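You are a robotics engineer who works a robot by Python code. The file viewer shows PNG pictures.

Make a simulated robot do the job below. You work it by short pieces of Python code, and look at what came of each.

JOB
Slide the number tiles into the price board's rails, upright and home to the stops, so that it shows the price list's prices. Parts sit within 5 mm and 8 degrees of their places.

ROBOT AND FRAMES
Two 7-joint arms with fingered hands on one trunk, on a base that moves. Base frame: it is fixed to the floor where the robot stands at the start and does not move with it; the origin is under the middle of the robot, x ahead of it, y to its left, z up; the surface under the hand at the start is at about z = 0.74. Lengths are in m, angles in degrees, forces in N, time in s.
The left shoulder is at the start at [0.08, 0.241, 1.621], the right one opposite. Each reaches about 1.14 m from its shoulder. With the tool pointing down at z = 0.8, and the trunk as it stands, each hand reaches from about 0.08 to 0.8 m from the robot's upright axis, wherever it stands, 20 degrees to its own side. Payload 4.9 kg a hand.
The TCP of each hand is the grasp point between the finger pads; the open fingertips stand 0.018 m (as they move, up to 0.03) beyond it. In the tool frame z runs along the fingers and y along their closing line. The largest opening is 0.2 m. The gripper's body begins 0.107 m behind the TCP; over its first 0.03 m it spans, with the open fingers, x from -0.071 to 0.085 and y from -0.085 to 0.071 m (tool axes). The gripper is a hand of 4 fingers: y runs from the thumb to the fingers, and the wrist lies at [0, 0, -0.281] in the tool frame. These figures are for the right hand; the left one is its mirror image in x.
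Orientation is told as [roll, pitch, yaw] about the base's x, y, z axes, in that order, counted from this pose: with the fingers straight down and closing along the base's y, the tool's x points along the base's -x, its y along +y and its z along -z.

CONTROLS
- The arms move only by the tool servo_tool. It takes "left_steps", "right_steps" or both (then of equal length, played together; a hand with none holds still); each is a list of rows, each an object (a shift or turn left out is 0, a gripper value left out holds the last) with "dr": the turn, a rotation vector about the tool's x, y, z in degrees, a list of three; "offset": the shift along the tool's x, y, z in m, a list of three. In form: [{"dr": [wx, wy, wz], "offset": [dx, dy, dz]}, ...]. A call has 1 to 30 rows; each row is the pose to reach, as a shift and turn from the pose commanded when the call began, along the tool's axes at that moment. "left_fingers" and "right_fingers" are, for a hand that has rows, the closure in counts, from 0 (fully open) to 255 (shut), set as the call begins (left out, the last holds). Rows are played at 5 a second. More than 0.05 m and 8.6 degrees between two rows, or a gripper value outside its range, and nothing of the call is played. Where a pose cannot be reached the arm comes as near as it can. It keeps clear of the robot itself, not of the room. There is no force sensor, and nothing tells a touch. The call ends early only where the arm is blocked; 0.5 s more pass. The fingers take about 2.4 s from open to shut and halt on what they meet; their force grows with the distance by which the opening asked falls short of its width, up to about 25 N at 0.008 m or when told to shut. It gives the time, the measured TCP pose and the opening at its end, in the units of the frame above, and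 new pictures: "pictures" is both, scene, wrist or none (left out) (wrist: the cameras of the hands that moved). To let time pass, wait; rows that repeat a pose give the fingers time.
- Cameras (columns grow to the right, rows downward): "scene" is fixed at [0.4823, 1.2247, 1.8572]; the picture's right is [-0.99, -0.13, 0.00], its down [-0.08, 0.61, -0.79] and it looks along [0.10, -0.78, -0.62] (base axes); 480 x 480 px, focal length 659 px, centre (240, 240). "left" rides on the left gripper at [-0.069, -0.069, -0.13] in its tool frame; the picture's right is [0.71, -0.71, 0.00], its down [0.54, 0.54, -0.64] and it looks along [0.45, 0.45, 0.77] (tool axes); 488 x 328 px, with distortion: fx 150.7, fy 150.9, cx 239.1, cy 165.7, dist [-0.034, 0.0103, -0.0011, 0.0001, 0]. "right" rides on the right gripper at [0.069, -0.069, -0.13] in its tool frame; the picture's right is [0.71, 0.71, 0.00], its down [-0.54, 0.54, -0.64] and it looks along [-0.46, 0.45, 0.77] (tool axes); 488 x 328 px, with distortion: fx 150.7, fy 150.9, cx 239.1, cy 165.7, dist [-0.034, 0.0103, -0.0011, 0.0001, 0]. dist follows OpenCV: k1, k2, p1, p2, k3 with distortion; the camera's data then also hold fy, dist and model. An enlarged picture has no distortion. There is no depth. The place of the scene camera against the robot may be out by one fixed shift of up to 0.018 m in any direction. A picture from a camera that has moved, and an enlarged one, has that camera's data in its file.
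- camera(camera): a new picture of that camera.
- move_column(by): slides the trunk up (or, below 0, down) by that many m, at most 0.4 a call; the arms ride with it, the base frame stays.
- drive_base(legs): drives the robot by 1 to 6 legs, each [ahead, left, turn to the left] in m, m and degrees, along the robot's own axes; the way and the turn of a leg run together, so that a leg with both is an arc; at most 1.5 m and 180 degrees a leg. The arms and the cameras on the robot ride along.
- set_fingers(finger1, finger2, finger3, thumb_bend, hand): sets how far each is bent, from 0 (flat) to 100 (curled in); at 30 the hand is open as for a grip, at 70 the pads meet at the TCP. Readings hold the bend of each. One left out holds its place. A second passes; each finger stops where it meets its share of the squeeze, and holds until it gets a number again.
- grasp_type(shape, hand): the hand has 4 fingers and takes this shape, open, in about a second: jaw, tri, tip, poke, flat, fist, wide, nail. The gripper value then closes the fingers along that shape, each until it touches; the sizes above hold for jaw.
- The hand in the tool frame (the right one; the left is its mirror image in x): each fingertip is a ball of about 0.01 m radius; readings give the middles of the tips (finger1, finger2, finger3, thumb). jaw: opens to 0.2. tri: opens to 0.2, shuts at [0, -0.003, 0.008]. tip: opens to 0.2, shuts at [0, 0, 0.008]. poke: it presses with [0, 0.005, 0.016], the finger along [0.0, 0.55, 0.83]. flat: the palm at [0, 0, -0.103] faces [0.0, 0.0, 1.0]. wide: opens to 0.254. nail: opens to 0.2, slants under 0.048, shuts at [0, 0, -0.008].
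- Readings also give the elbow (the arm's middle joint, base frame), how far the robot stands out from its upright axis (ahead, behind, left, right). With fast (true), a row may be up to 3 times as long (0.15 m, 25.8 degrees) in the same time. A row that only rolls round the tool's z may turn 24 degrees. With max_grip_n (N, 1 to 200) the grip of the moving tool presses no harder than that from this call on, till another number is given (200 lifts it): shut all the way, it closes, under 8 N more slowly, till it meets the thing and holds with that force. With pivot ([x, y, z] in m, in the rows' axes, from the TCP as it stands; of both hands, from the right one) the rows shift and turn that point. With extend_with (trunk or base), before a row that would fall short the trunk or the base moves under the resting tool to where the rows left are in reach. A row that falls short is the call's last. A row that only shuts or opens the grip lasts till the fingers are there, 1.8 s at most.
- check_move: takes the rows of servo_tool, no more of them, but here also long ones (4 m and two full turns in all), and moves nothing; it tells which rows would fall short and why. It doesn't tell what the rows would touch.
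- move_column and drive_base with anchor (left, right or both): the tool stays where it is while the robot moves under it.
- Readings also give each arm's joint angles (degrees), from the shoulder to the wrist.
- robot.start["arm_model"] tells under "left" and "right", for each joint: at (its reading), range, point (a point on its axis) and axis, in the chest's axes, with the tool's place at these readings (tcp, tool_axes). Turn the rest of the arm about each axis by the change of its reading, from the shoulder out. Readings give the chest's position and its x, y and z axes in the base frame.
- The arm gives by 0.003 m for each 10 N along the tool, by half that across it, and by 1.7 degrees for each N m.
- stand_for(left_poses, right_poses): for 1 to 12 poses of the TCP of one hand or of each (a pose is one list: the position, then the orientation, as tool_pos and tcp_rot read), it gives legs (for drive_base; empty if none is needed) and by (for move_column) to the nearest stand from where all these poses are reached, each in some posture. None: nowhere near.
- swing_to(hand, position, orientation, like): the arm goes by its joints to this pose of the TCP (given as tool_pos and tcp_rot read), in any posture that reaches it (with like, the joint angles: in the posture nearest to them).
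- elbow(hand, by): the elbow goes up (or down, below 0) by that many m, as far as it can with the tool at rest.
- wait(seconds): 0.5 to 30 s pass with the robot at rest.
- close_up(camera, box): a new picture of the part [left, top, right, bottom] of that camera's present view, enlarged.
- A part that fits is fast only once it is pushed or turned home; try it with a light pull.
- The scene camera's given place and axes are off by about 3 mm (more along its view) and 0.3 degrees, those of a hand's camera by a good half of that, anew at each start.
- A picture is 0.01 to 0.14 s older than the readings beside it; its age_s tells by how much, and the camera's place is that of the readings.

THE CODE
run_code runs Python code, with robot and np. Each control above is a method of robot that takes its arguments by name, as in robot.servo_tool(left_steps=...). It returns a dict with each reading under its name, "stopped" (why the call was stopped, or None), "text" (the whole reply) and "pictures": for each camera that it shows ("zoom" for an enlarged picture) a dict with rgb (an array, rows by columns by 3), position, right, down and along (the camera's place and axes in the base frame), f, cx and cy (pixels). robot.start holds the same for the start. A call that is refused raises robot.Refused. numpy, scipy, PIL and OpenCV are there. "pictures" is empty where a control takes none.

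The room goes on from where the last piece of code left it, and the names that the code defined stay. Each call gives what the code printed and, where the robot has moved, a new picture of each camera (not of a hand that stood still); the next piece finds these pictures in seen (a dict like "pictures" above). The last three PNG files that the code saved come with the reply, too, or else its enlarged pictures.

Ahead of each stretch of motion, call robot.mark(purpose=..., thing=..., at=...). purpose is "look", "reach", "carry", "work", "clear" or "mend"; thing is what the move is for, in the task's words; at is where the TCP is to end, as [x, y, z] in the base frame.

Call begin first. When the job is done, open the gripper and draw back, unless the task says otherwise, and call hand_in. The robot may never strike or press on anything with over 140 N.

Request:
begin()

```text
The code runs in /workdir/runs/start0.
time: 0.0
left_tool_pos: [0.5871, -0.0048, 1.0646]
left_tcp_rot: [0.1, 0.1, 0.0]
left_gripper_width: 0.1997
left_shape: jaw
left_bend: [30.0, 30.0, 30.0, 30.0]
left_fingertips: [[-0.1097, 0.0, 0.0079], [-0.0011, 0.1099, 0.0074], [0.1095, 0.0005, 0.0087], [-0.0007, -0.11, 0.0075]]
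left_joint angles: [-12.8, 17.4, -16.0, 98.9, 5.2, -115.4, 120.4]
left_elbow: [0.245, 0.1913, 1.2058]
right_tool_pos: [0.5524, -0.5975, 1.0635]
right_tcp_rot: [0.1, 0.1, 0.0]
right_gripper_width: 0.1999
right_shape: jaw
right_bend: [30.0, 30.0, 30.0, 30.0]
right_fingertips: [[0.1088, -0.0002, 0.0078], [0.0005, 0.1083, 0.0081], [-0.1098, -0.0003, 0.0081], [0.0, -0.1098, 0.0075]]
right_joint angles: [44.2, 20.4, -9.1, 94.1, 3.5, -114.1, -124.2]
right_elbow: [0.2223, -0.3727, 1.2153]
trunk travel left (down, up): [-0.639, 0.201]
robot x, y, heading: [-0.0018, -0.0007, 0.1]
stands out: [0.708, 0.3, 0.331, 0.718]
chest position: [0.005, -0.0027, 1.6209]
chest axes: [[1.0, 0.0, -0.0036], [0.0, 1.0, 0.0018], [0.0036, -0.0018, 1.0]]
at 0 s; pictures: scene, right, left
```

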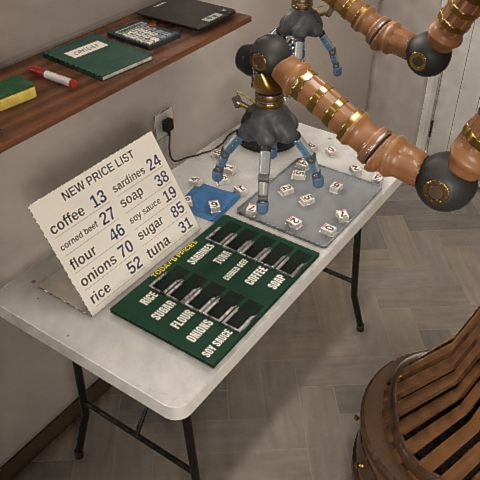

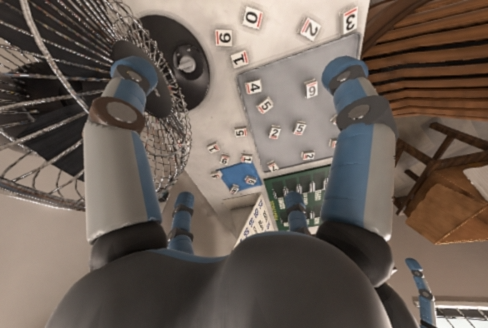

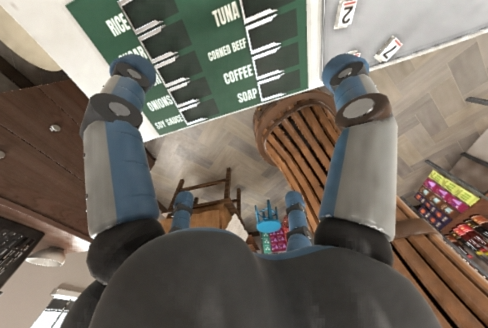

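```python
from PIL import Image
import cv2, json
print(robot.start.keys())
for k,v in robot.start['pictures'].items():
    print(k,{a:(b if a!='rgb' else b.shape) for a,b in v.items()})
def save(p,name,s=1):
    im=Image.fromarray(p['rgb'] if isinstance(p,dict) else p)
    if s!=1: im=im.resize((int(im.width*s),int(im.height*s)),Image.LANCZOS)
    im.save(name)
z1=robot.close_up(camera='scene',box=[20,120,210,320])
z2=robot.close_up(camera='scene',box=[100,200,330,380])
z3=robot.close_up(camera='scene',box=[170,110,400,260])
for i,z in enumerate([z1,z2,z3]):
    p=z['pictures']['zoom']; print({a:(b if a!='rgb' else b.shape) for a,b in p.items()}); save(p,f'z{i}.png')
print(robot.start['arm_model'])
```

```text
dict_keys(['stopped', 'text', 'time', 'left_tool_pos', 'left_tcp_rot', 'left_gripper_width', 'left_shape', 'left_bend', 'left_fingertips', 'left_joint angles', 'left_elbow', 'right_tool_pos', 'right_tcp_rot', 'right_gripper_width', 'right_shape', 'right_bend', 'right_fingertips', 'right_joint angles', 'right_elbow', 'trunk travel left (down, up)', 'robot x, y, heading', 'stands out', 'chest position', 'chest axes', 'pictures', 'arm_model'])
scene {'position': array([0.4823, 1.2247, 1.8572]), 'right': array([-0.9917, -0.1286,  0.    ]), 'down': array([-0.0796,  0.6139, -0.7854]), 'along': array([ 0.101 , -0.7788, -0.619 ]), 'f': 659.4, 'cx': 240.0, 'cy': 240.0, 'age_s': 0.084, 'rgb': (480, 480, 3)}
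right {'position': array([ 0.4833, -0.6664,  1.1928]), 'right': array([-0.7069,  0.7073,  0.0017]), 'down': array([0.5425, 0.5408, 0.6428]), 'along': array([ 0.4537,  0.4554, -0.766 ]), 'f': 150.7, 'cx': 239.1, 'cy': 165.7, 'fy': 150.9, 'dist': array([-0.034 ,  0.0103, -0.0011,  0.0001,  0.    ]), 'model': 'radial', 'age_s': 0.015, 'rgb': (328, 488, 3)}
left {'position': array([ 0.6569, -0.0737,  1.1929]), 'right': array([-7.061e-01, -7.081e-01,  7.000e-04]), 'down': array([-0.5409,  0.5401,  0.6449]), 'along': array([-0.457 ,  0.455 , -0.7643]), 'f': 150.7, 'cx': 239.1, 'cy': 165.7, 'fy': 150.9, 'dist': array([-0.034 ,  0.0103, -0.0011,  0.0001,  0.    ]), 'model': 'radial', 'age_s': 0.027, 'rgb': (328, 488, 3)}
{'position': array([0.4823, 1.2247, 1.8572]), 'right': array([-0.9917, -0.1286,  0.    ]), 'down': array([-0.0796,  0.6139, -0.7854]), 'along': array([ 0.101 , -0.7788, -0.619 ]), 'f': 1582.5, 'cx': 540.0, 'cy': 288.0, 'age_s': 0.084, 'rgb': (480, 480, 3)}
{'position': array([0.4823, 1.2247, 1.8572]), 'right': array([-0.9917, -0.1286,  0.    ]), 'down': array([-0.0796,  0.6139, -0.7854]), 'along': array([ 0.101 , -0.7788, -0.619 ]), 'f': 1376.1, 'cx': 292.2, 'cy': 135.7, 'age_s': 0.084, 'rgb': (480, 480, 3)}
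{'position': array([0.4823, 1.2247, 1.8572]), 'right': array([-0.9917, -0.1286,  0.    ]), 'down': array([-0.0796,  0.6139, -0.7854]), 'along': array([ 0.101 , -0.7788, -0.619 ]), 'f': 1376.1, 'cx': 146.1, 'cy': 354.8, 'age_s': 0.084, 'rgb': (480, 480, 3)}
{'left': {'at': [-12.82, 17.38, -16.03, 98.91, 5.21, -115.4, 120.41], 'range': [[-107.0, 107.0], [-66.0, 124.0], [-147.0, 147.0], [2.0, 147.0], [-164.0, 164.0], [-115.0, 115.0], [-172.0, 172.0]], 'point': [[0.0738, 0.2441, 0.1103], [0.0742, 0.2439, 0.0], [0.1137, 0.2348, -0.1279], [0.2404, 0.1939, -0.4143], [0.3603, 0.1279, -0.3939], [0.5782, -0.0001, -0.2718], [0.5787, -0.0003, -0.3418]], 'axis': [[-0.0036, 0.0018, 1.0], [-0.222, -0.9751, 0.001], [-0.2946, 0.068, 0.9532], [-0.47, -0.8788, -0.0825], [-0.7764, 0.4561, -0.435], [-0.5061, -0.8624, -0.0008], [-0.0062, 0.0027, 1.0]], 'slides': [False, False, False, False, False, False, False], 'tcp': [0.58, -0.0009, -0.5525], 'tool_axes': [[-1.0, 0.0, -0.0062], [0.0, 1.0, -0.0027], [0.0062, -0.0027, -1.0]]}, 'right': {'at': [44.18, 20.39, -9.08, 94.09, 3.5, -114.06, -124.22], 'range': [[-107.0, 107.0], [-66.0, 124.0], [-147.0, 147.0], [2.0, 147.0], [-164.0, 164.0], [-115.0, 115.0], [-172.0, 172.0]], 'point': [[0.0738, -0.2378, 0.1112], [0.0742, -0.238, 0.0009], [0.1081, -0.2708, -0.1247], [0.2194, -0.3693, -0.4033], [0.3315, -0.4487, -0.3863], [0.5427, -0.5926, -0.2702], [0.5432, -0.5928, -0.3401]], 'axis': [[0.0036, -0.0018, -1.0], [-0.697, -0.7171, -0.0012], [0.2533, -0.2446, -0.936], [-0.5824, -0.8111, 0.0544], [0.7524, -0.5125, 0.4137], [-0.5626, -0.8268, -0.0011], [0.006, -0.0027, -1.0]], 'slides': [False, False, False, False, False, False, False], 'tcp': [0.5444, -0.5934, -0.5509], 'tool_axes': [[-1.0, 0.0001, -0.006], [0.0001, 1.0, -0.0027], [0.006, -0.0027, -1.0]]}}
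at 0 s; pictures: z0.png, z1.png, z2.png
```

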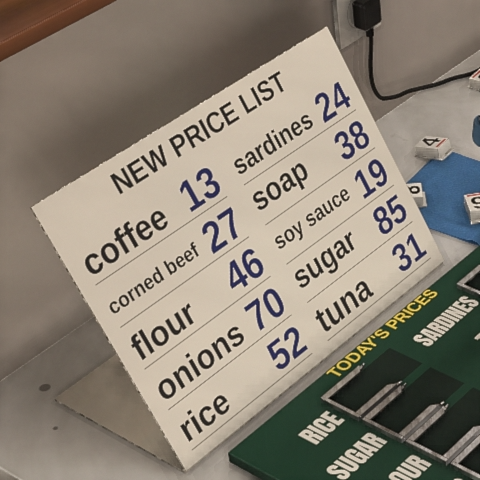

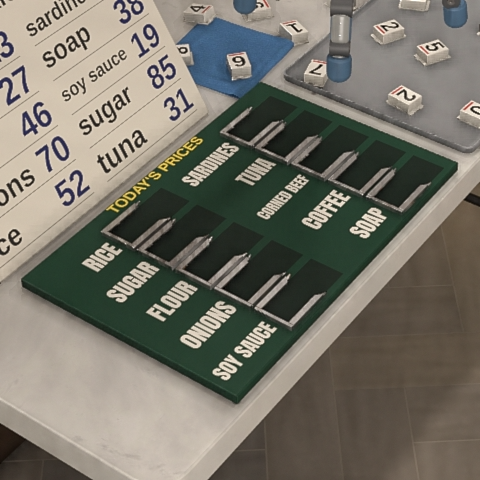

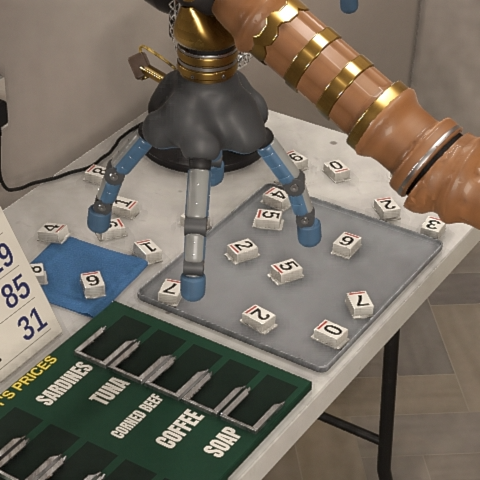

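```python
def zoom(cam,box,name=None,s=1):
    z=robot.close_up(camera=cam,box=box)
    p=z['pictures']['zoom']
    if name: save(p,name,s)
    return p
a=zoom('scene',[140,260,220,340],'a.png',2)
b=zoom('scene',[195,270,275,350],'b.png',2)
c=zoom('scene',[200,205,320,325],'c.png',2)
```

```text
at 0 s; pictures: a.png, b.png, c.png
```

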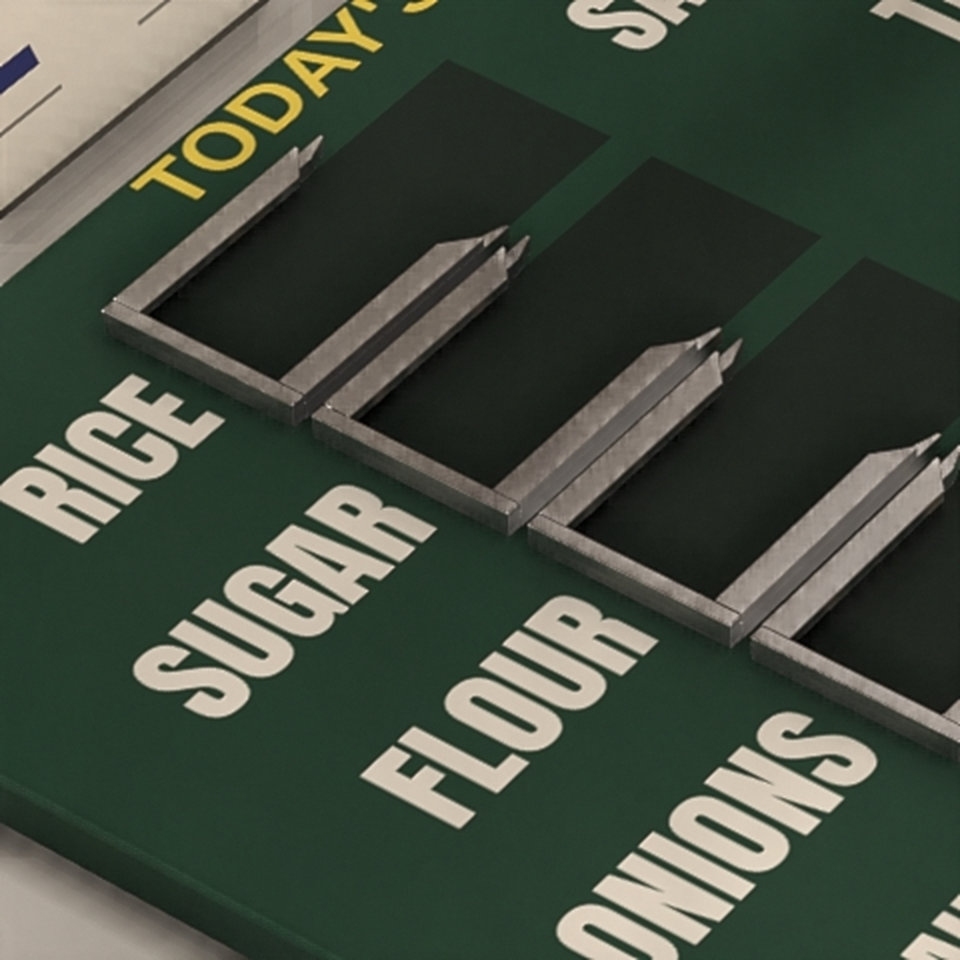

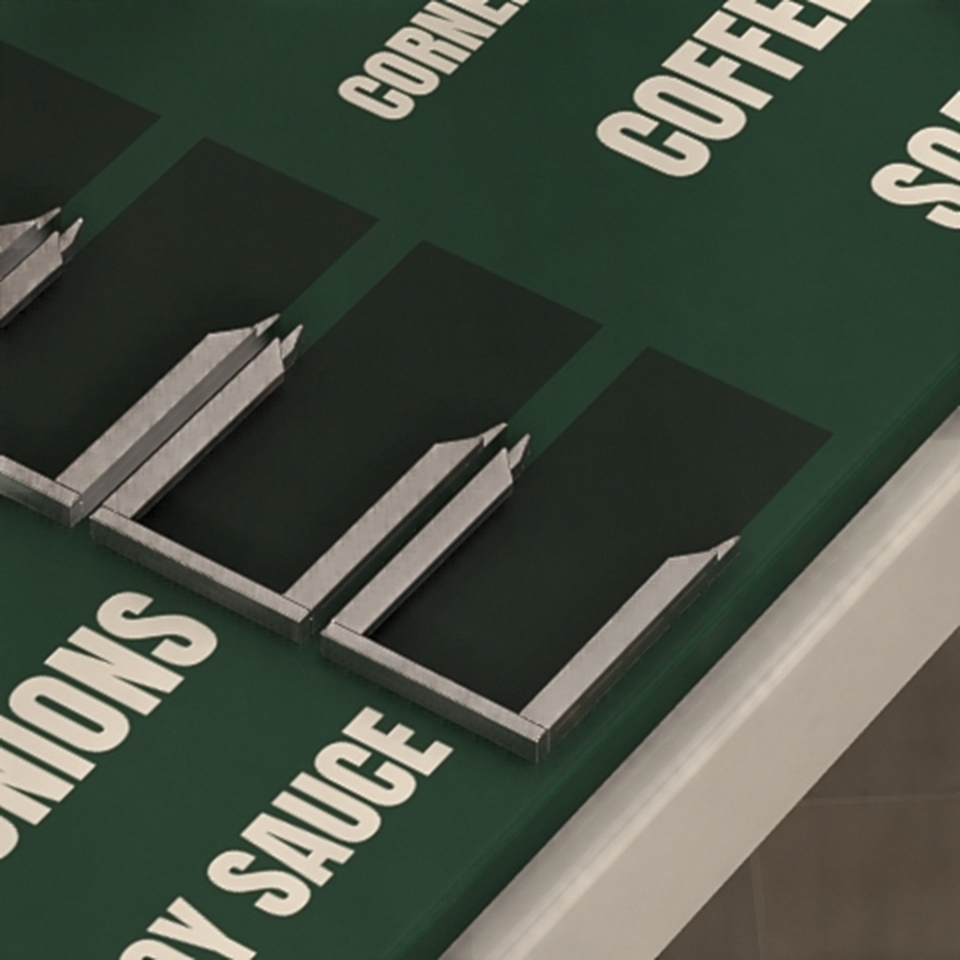

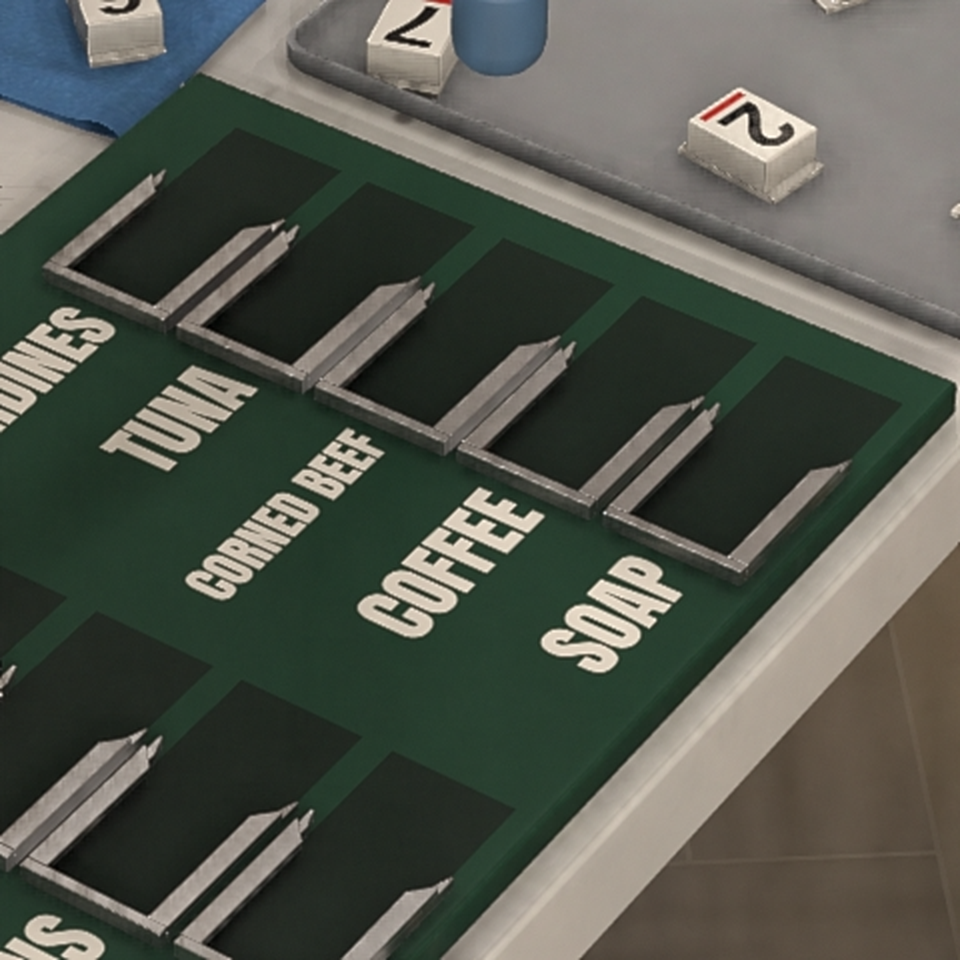

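```python
a=zoom('left',[70,0,320,140],'a.png',2)
b=zoom('right',[190,0,370,130],'b.png',2)
c=zoom('right',[190,100,350,220],'c.png',2)
for p in (a,b,c): print({a:(b if a!='rgb' else b.shape) for a,b in p.items()})
```

```text
{'position': array([ 0.6569, -0.0737,  1.1929]), 'right': array([-7.061e-01, -7.081e-01,  7.000e-04]), 'down': array([-0.5409,  0.5401,  0.6449]), 'along': array([-0.457 ,  0.455 , -0.7643]), 'f': 286.5, 'cx': 330.2, 'cy': 324.2, 'age_s': 0.027, 'rgb': (327, 488, 3)}
{'position': array([ 0.4833, -0.6664,  1.1928]), 'right': array([-0.7069,  0.7073,  0.0017]), 'down': array([0.5425, 0.5408, 0.6428]), 'along': array([ 0.4537,  0.4554, -0.766 ]), 'f': 369.3, 'cx': 141.2, 'cy': 415.1, 'age_s': 0.015, 'rgb': (327, 488, 3)}
{'position': array([ 0.4833, -0.6664,  1.1928]), 'right': array([-0.7069,  0.7073,  0.0017]), 'down': array([0.5425, 0.5408, 0.6428]), 'along': array([ 0.4537,  0.4554, -0.766 ]), 'f': 403.9, 'cx': 158.7, 'cy': 178.8, 'age_s': 0.015, 'rgb': (327, 488, 3)}
at 0 s; pictures: a.png, b.png, c.png
```

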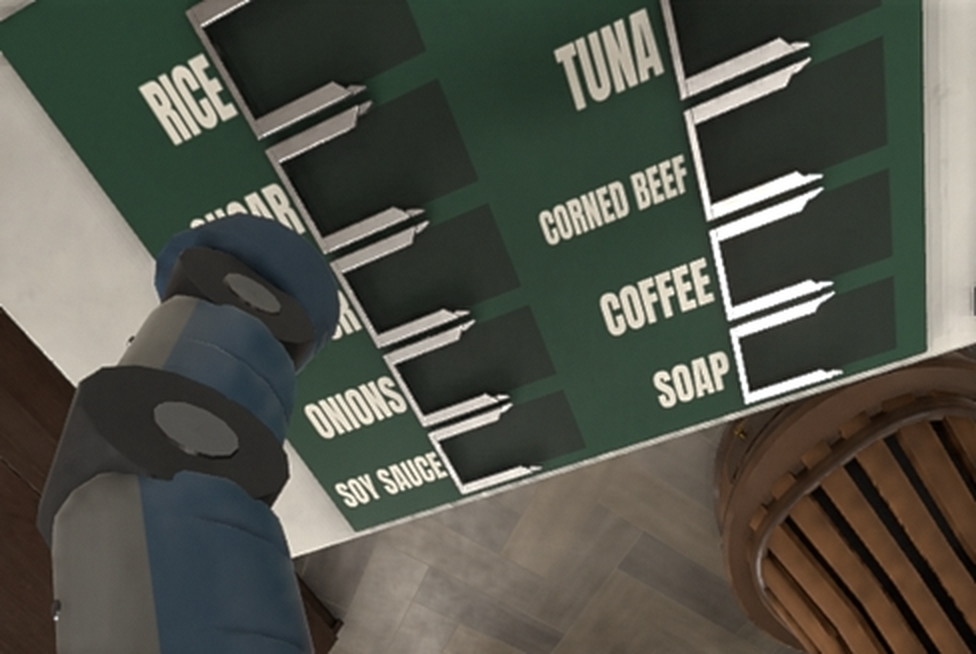

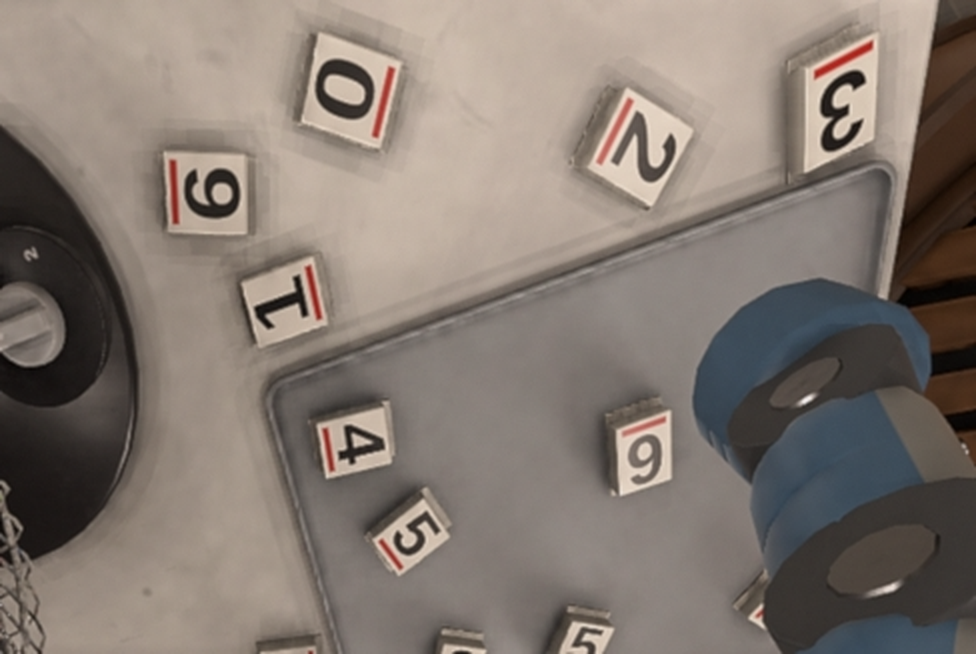

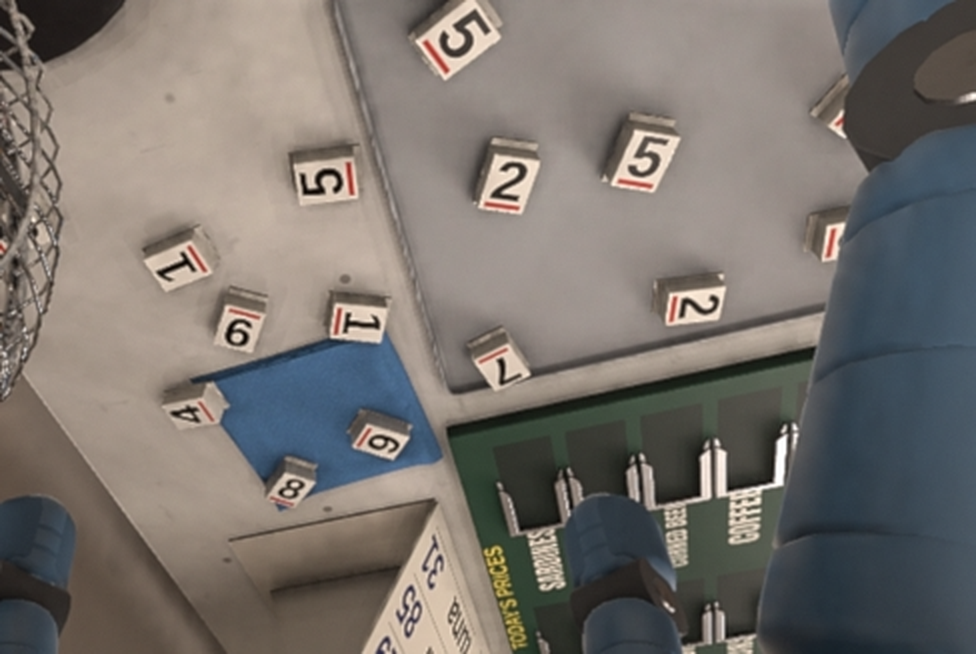

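```python
from scipy.spatial.transform import Rotation as Rot
def axes(p):
    R=np.stack([p['right'],p['down'],p['along']],1).astype(float)
    U,_,Vt=np.linalg.svd(R); return U@Vt
def proj(p,X):
    X=np.asarray(X,float); c=(X-p['position'])@axes(p)
    x=c[...,0]/c[...,2]; y=c[...,1]/c[...,2]
    if 'dist' in p and p['dist'] is not None:
        k1,k2,p1,p2,k3=p['dist']; r2=x*x+y*y; s=1+k1*r2+k2*r2**2+k3*r2**3
        x,y=x*s+2*p1*x*y+p2*(r2+2*x*x), y*s+p1*(r2+2*y*y)+2*p2*x*y
    return np.stack([p['cx']+p['f']*x,p['cy']+p.get('fy',p['f'])*y],-1)
def ray(p,uv):
    uv=np.asarray(uv,float)
    x=(uv[...,0]-p['cx'])/p['f']; y=(uv[...,1]-p['cy'])/p.get('fy',p['f'])
    if 'dist' in p and p['dist'] is not None:
        k1,k2,p1,p2,k3=p['dist']; x0,y0=x.copy(),y.copy()
        for _ in range(20):
            r2=x*x+y*y; s=1+k1*r2+k2*r2**2+k3*r2**3
            x=(x0-(2*p1*x*y+p2*(r2+2*x*x)))/s; y=(y0-(p1*(r2+2*y*y)+2*p2*x*y))/s
    d=np.stack([x,y,np.ones_like(x)],-1)@axes(p).T
    return d/np.linalg.norm(d,axis=-1,keepdims=True)
def onz(p,uv,z):
    d=ray(p,uv); t=(z-p['position'][2])/d[...,2]
    return p['position']+d*t[...,None]
def ortho(p,z,x0,x1,y0,y1,res=0.001):
    # picture: up=+x, right=-y
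    xs=np.arange(x1,x0,-res); ys=np.arange(y1,y0,-res)
    X,Y=np.meshgrid(xs,ys,indexing='ij')
    P=np.stack([X,Y,np.full_like(X,z)],-1)
    uv=proj(p,P).astype(np.float32)
    front=((P-p['position'])@p['along'])>0.01
    im=cv2.remap(p['rgb'],uv[...,0]-0.5,uv[...,1]-0.5,cv2.INTER_CUBIC)
    im[~front]=0
    return im
def grid(im,x0,x1,y0,y1,res,step=0.1):
    im=im.copy()
    for x in np.arange(np.ceil(x0/step)*step,x1,step):
        r=int(round((x1-x)/res)); cv2.line(im,(0,r),(im.shape[1],r),(0,255,255),1); cv2.putText(im,f'{x:.2f}',(2,r-2),0,0.4,(255,255,0),1)
    for y in np.arange(np.ceil(y0/step)*step,y1,step):
        c=int(round((y1-y)/res)); cv2.line(im,(c,0),(c,im.shape[0]),(0,255,255),1); cv2.putText(im,f'{y:.2f}',(c+2,12),0,0.4,(255,255,0),1)
    return im
S0=robot.start['pictures']
B=(0.1,1.15,-0.9,0.6)
for k,n in (('scene','a'),('right','b'),('left','c')):
    save(grid(ortho(S0[k],0.75,*B,0.00125),*B,0.00125),n+'.png')
```

```text
at 0 s; pictures: a.png, b.png, c.png
```

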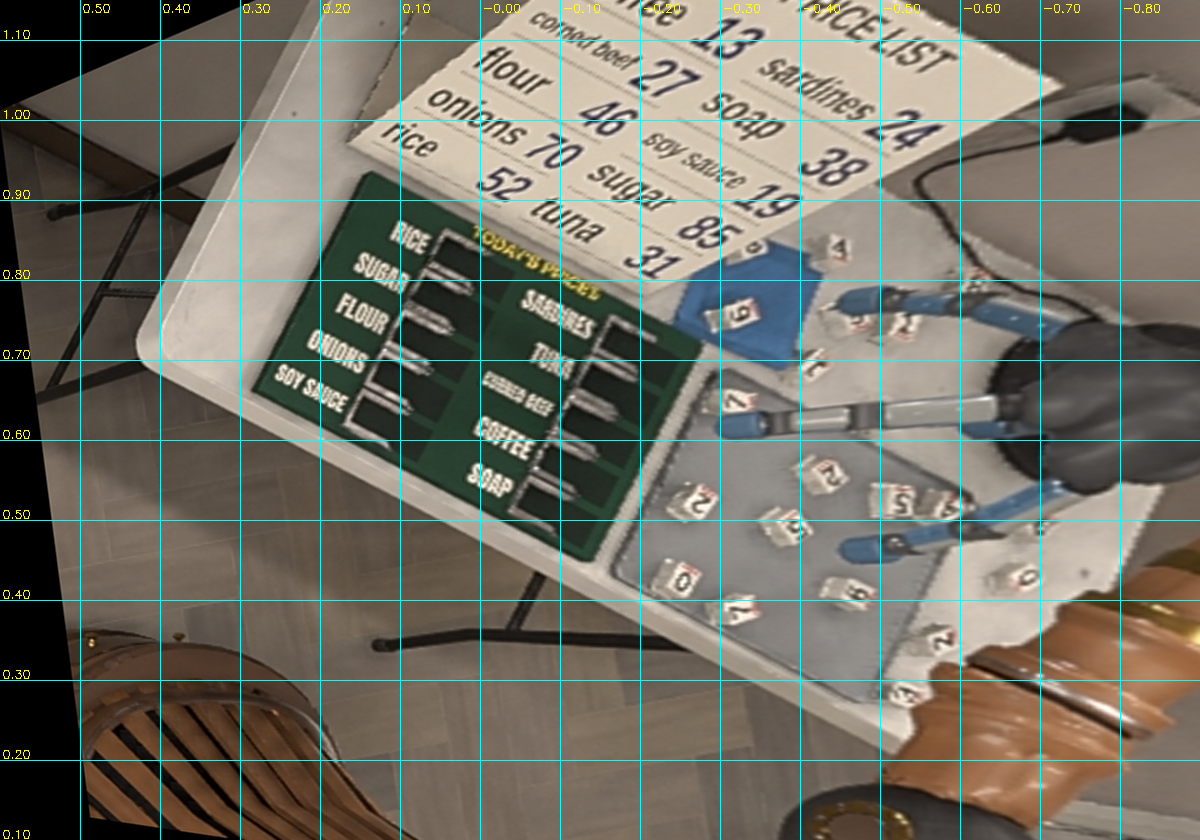

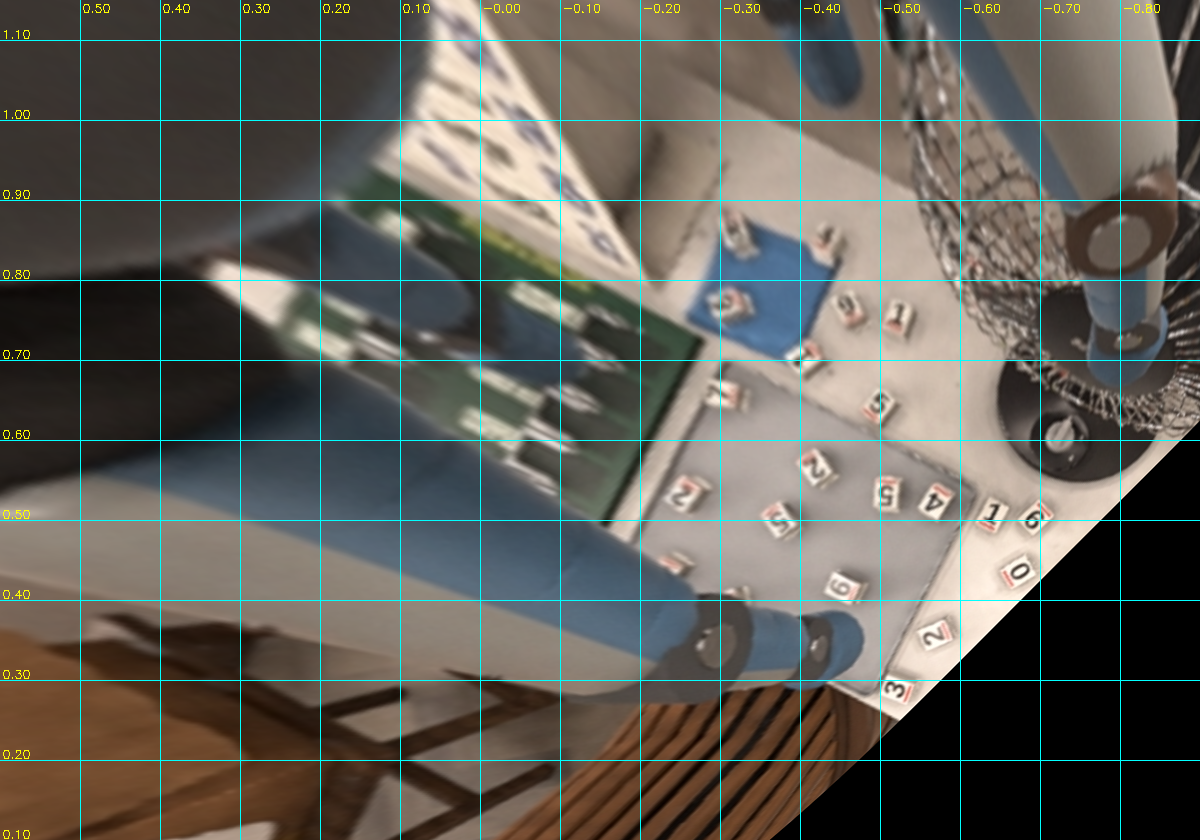

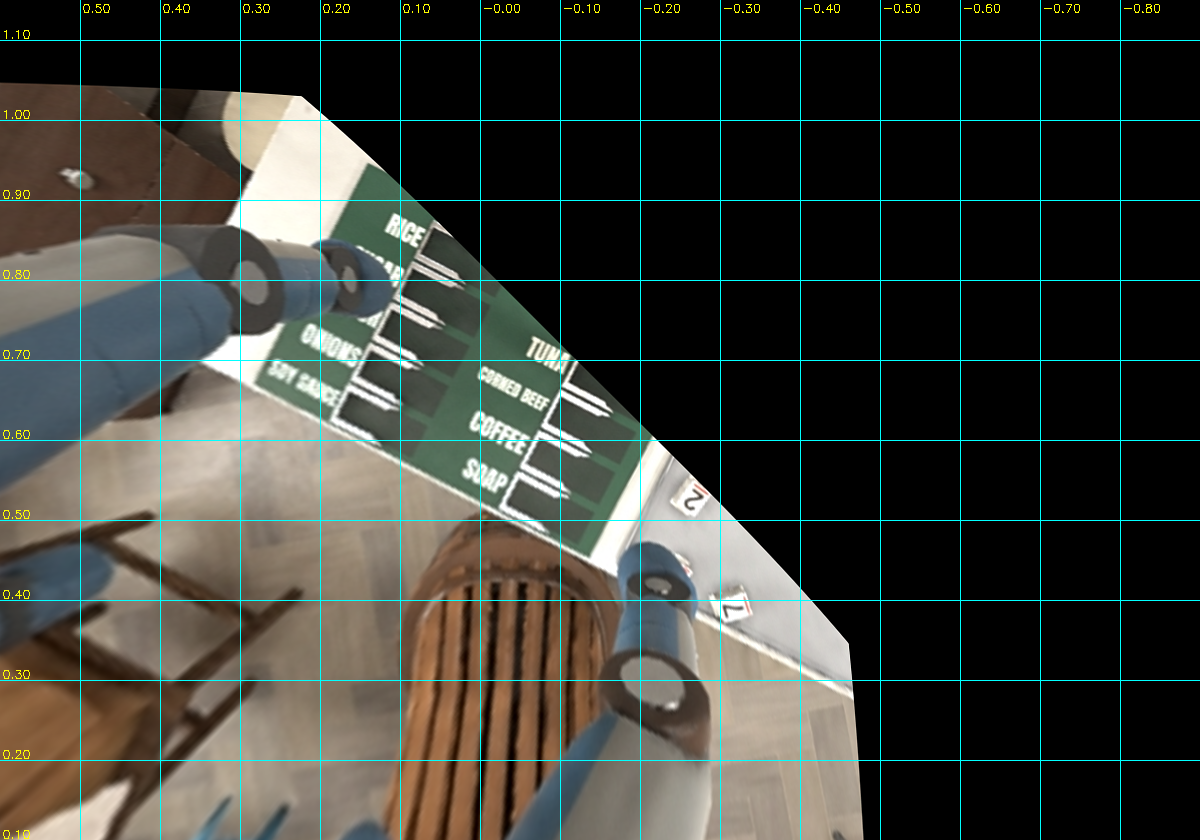

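```python
def mosaic(cam,base,pts,step=None):
    """zoom pictures (6x) covering the 3D points pts"""
    W,H=(480,480) if cam=='scene' else (488,328)
    bw,bh=(80,80) if cam=='scene' else (82,55)
    pts=np.asarray(pts).reshape(-1,3)
    front=((pts-base['position'])@base['along'])>0.02
    uv=proj(base,pts[front]); uv=uv[(uv[:,0]>=0)&(uv[:,0]<W)&(uv[:,1]>=0)&(uv[:,1]<H)]
    sw,sh=bw-10,bh-10
    cells=sorted(set(zip((uv[:,0]//sw).astype(int),(uv[:,1]//sh).astype(int))))
    out=[]
    for i,j in cells:
        l=min(max(i*sw-5,0),W-bw); t=min(max(j*sh-5,0),H-bh)
        out.append(zoom(cam,[int(l),int(t),int(l+bw),int(t+bh)]))
    return out
def sample(ps,P):
    best=np.full(P.shape[:-1],-1e9); im=np.zeros(P.shape[:-1]+(3,),np.uint8)
    for p in ps:
        uv=proj(p,P).astype(np.float32); H,W=p['rgb'].shape[:2]
        m=np.minimum(np.minimum(uv[...,0],W-uv[...,0]),np.minimum(uv[...,1],H-uv[...,1]))
        m[((P-p['position'])@p['along'])<0.01]=-1
        sel=(m>0.5)&(m>best)
        if not sel.any(): continue
        r=cv2.remap(p['rgb'],uv[...,0]-0.5,uv[...,1]-0.5,cv2.INTER_LINEAR)
        im[sel]=r[sel]; best[sel]=m[sel]
    return im
def plane(z,x0,x1,y0,y1,res):
    xs=np.arange(x1,x0,-res); ys=np.arange(y1,y0,-res)
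    X,Y=np.meshgrid(xs,ys,indexing='ij'); return np.stack([X,Y,np.full_like(X,z)],-1)
import time
t=time.time()
MS=mosaic('scene',S0['scene'],plane(0.75,0.2,1.0,-0.85,0.3,0.02))
MR=mosaic('right',S0['right'],plane(0.75,0.2,1.0,-0.85,0.1,0.02))
ML=mosaic('left',S0['left'],plane(0.75,0.3,0.95,-0.45,0.3,0.02))
print(len(MS),len(MR),len(ML),time.time()-t)
B=(0.22,0.95,-0.85,-0.15); res=0.0006
save(grid(sample(MS,plane(0.755,*B,res)),*B,res),'a.png')
save(grid(sample(MR,plane(0.755,*B,res)),*B,res),'b.png')
```

```text
27 25 23 47.074307918548584
at 0 s; pictures: a.png, b.png
```

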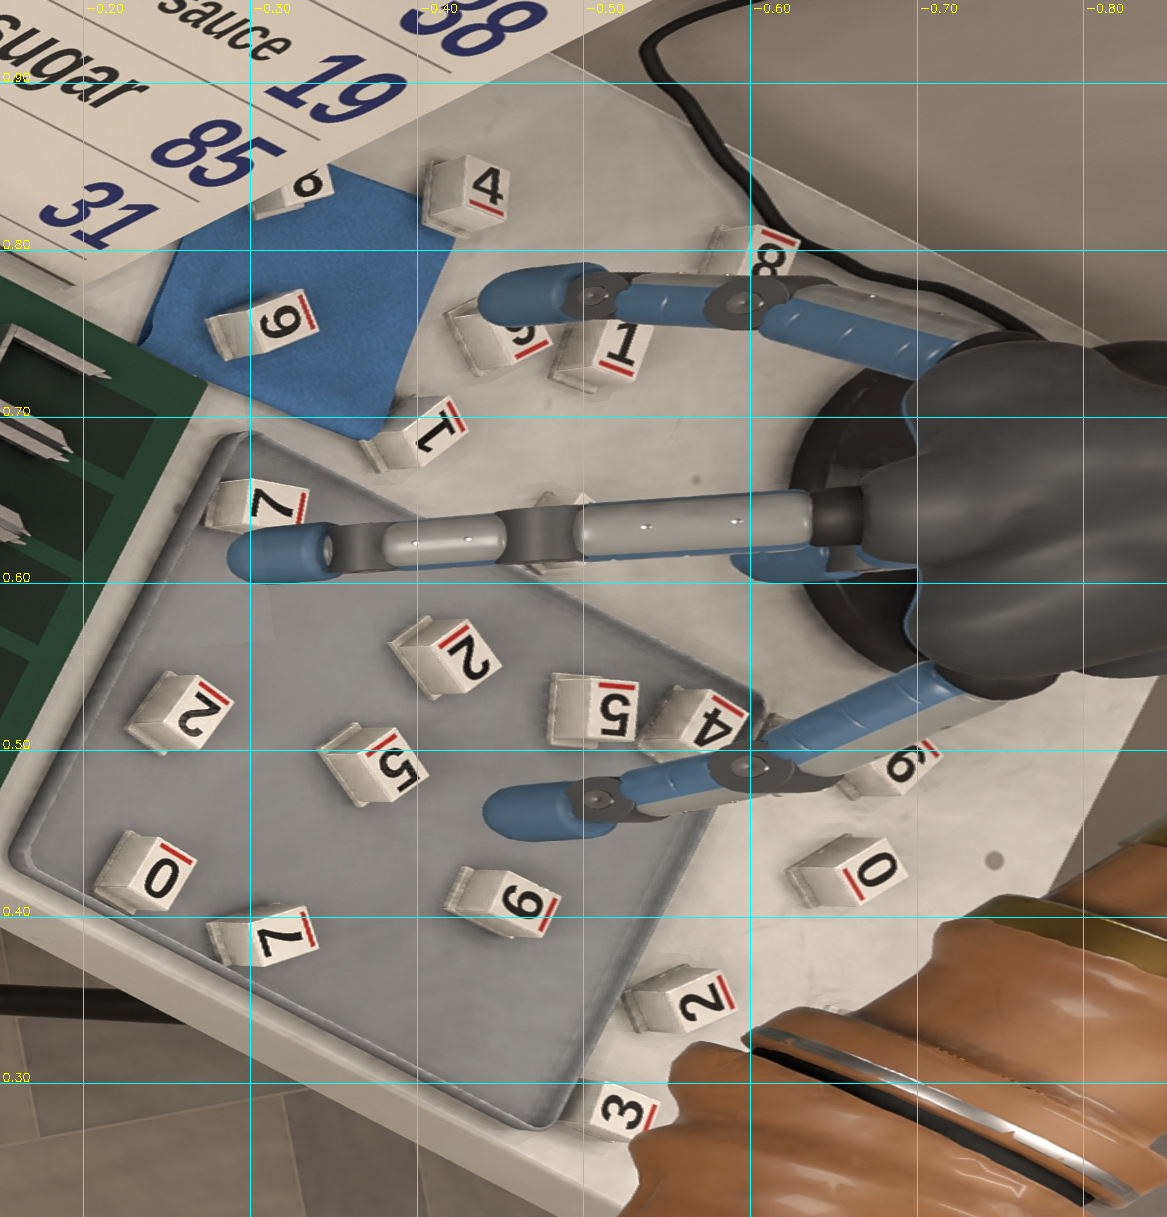

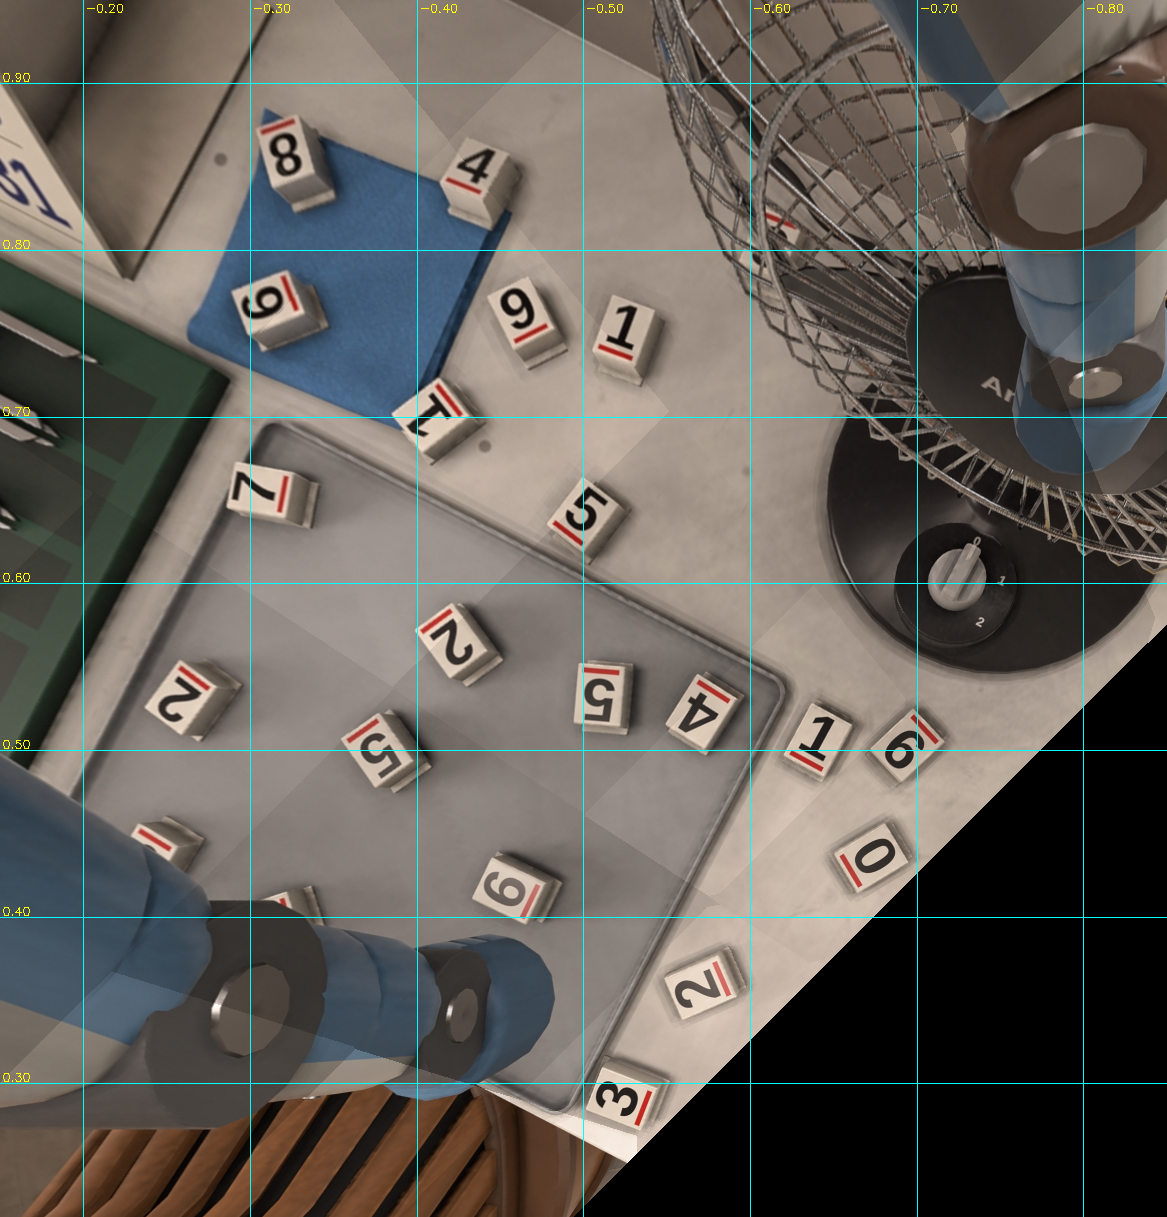

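```python
TH=np.radians(-27.0)
def uvframe(th): return np.array([np.sin(th),-np.cos(th),0]),np.array([np.cos(th),np.sin(th),0])
U,V=uvframe(TH); print(U,V)
def planeUV(z,u0,u1,v0,v1,res):
    us=np.arange(u0,u1,res)+res/2; vs=np.arange(v1,v0,-res)-res/2
    Vv,Uu=np.meshgrid(vs,us,indexing='ij'); P=Uu[...,None]*U+Vv[...,None]*V; P[...,2]=z; return P
def gridUV(im,u0,u1,v0,v1,res,step=0.05):
    im=im.copy()
    for v in np.arange(np.ceil(v0/step)*step,v1,step):
        r=int(round((v1-v)/res)); cv2.line(im,(0,r),(14,r),(0,255,255),1); cv2.putText(im,f'{v:.3f}',(2,r-2),0,0.4,(255,255,0),1)
        for u in np.arange(np.ceil(u0/step)*step,u1,step):
            c=int(round((u-u0)/res)); cv2.drawMarker(im,(c,r),(0,255,255),cv2.MARKER_CROSS,7,1)
    for u in np.arange(np.ceil(u0/step)*step,u1,step):
        c=int(round((u-u0)/res)); cv2.line(im,(c,0),(c,14),(0,255,255),1); cv2.putText(im,f'{u:.3f}',(c+2,12),0,0.4,(255,255,0),1)
    return im
B=(-0.6,-0.05,0.42,0.82); res=0.0004
save(gridUV(sample(MS,planeUV(0.75,*B,res)),*B,res),'a.png')
save(gridUV(sample(ML,planeUV(0.75,*B,res)),*B,res),'b.png')
save(gridUV(sample(MR,planeUV(0.75,*B,res)),*B,res),'c.png')
```

```text
[-0.4539905  -0.89100652  0.        ] [ 0.89100652 -0.4539905   0.        ]
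at 0 s; pictures: a.png, b.png, c.png
```

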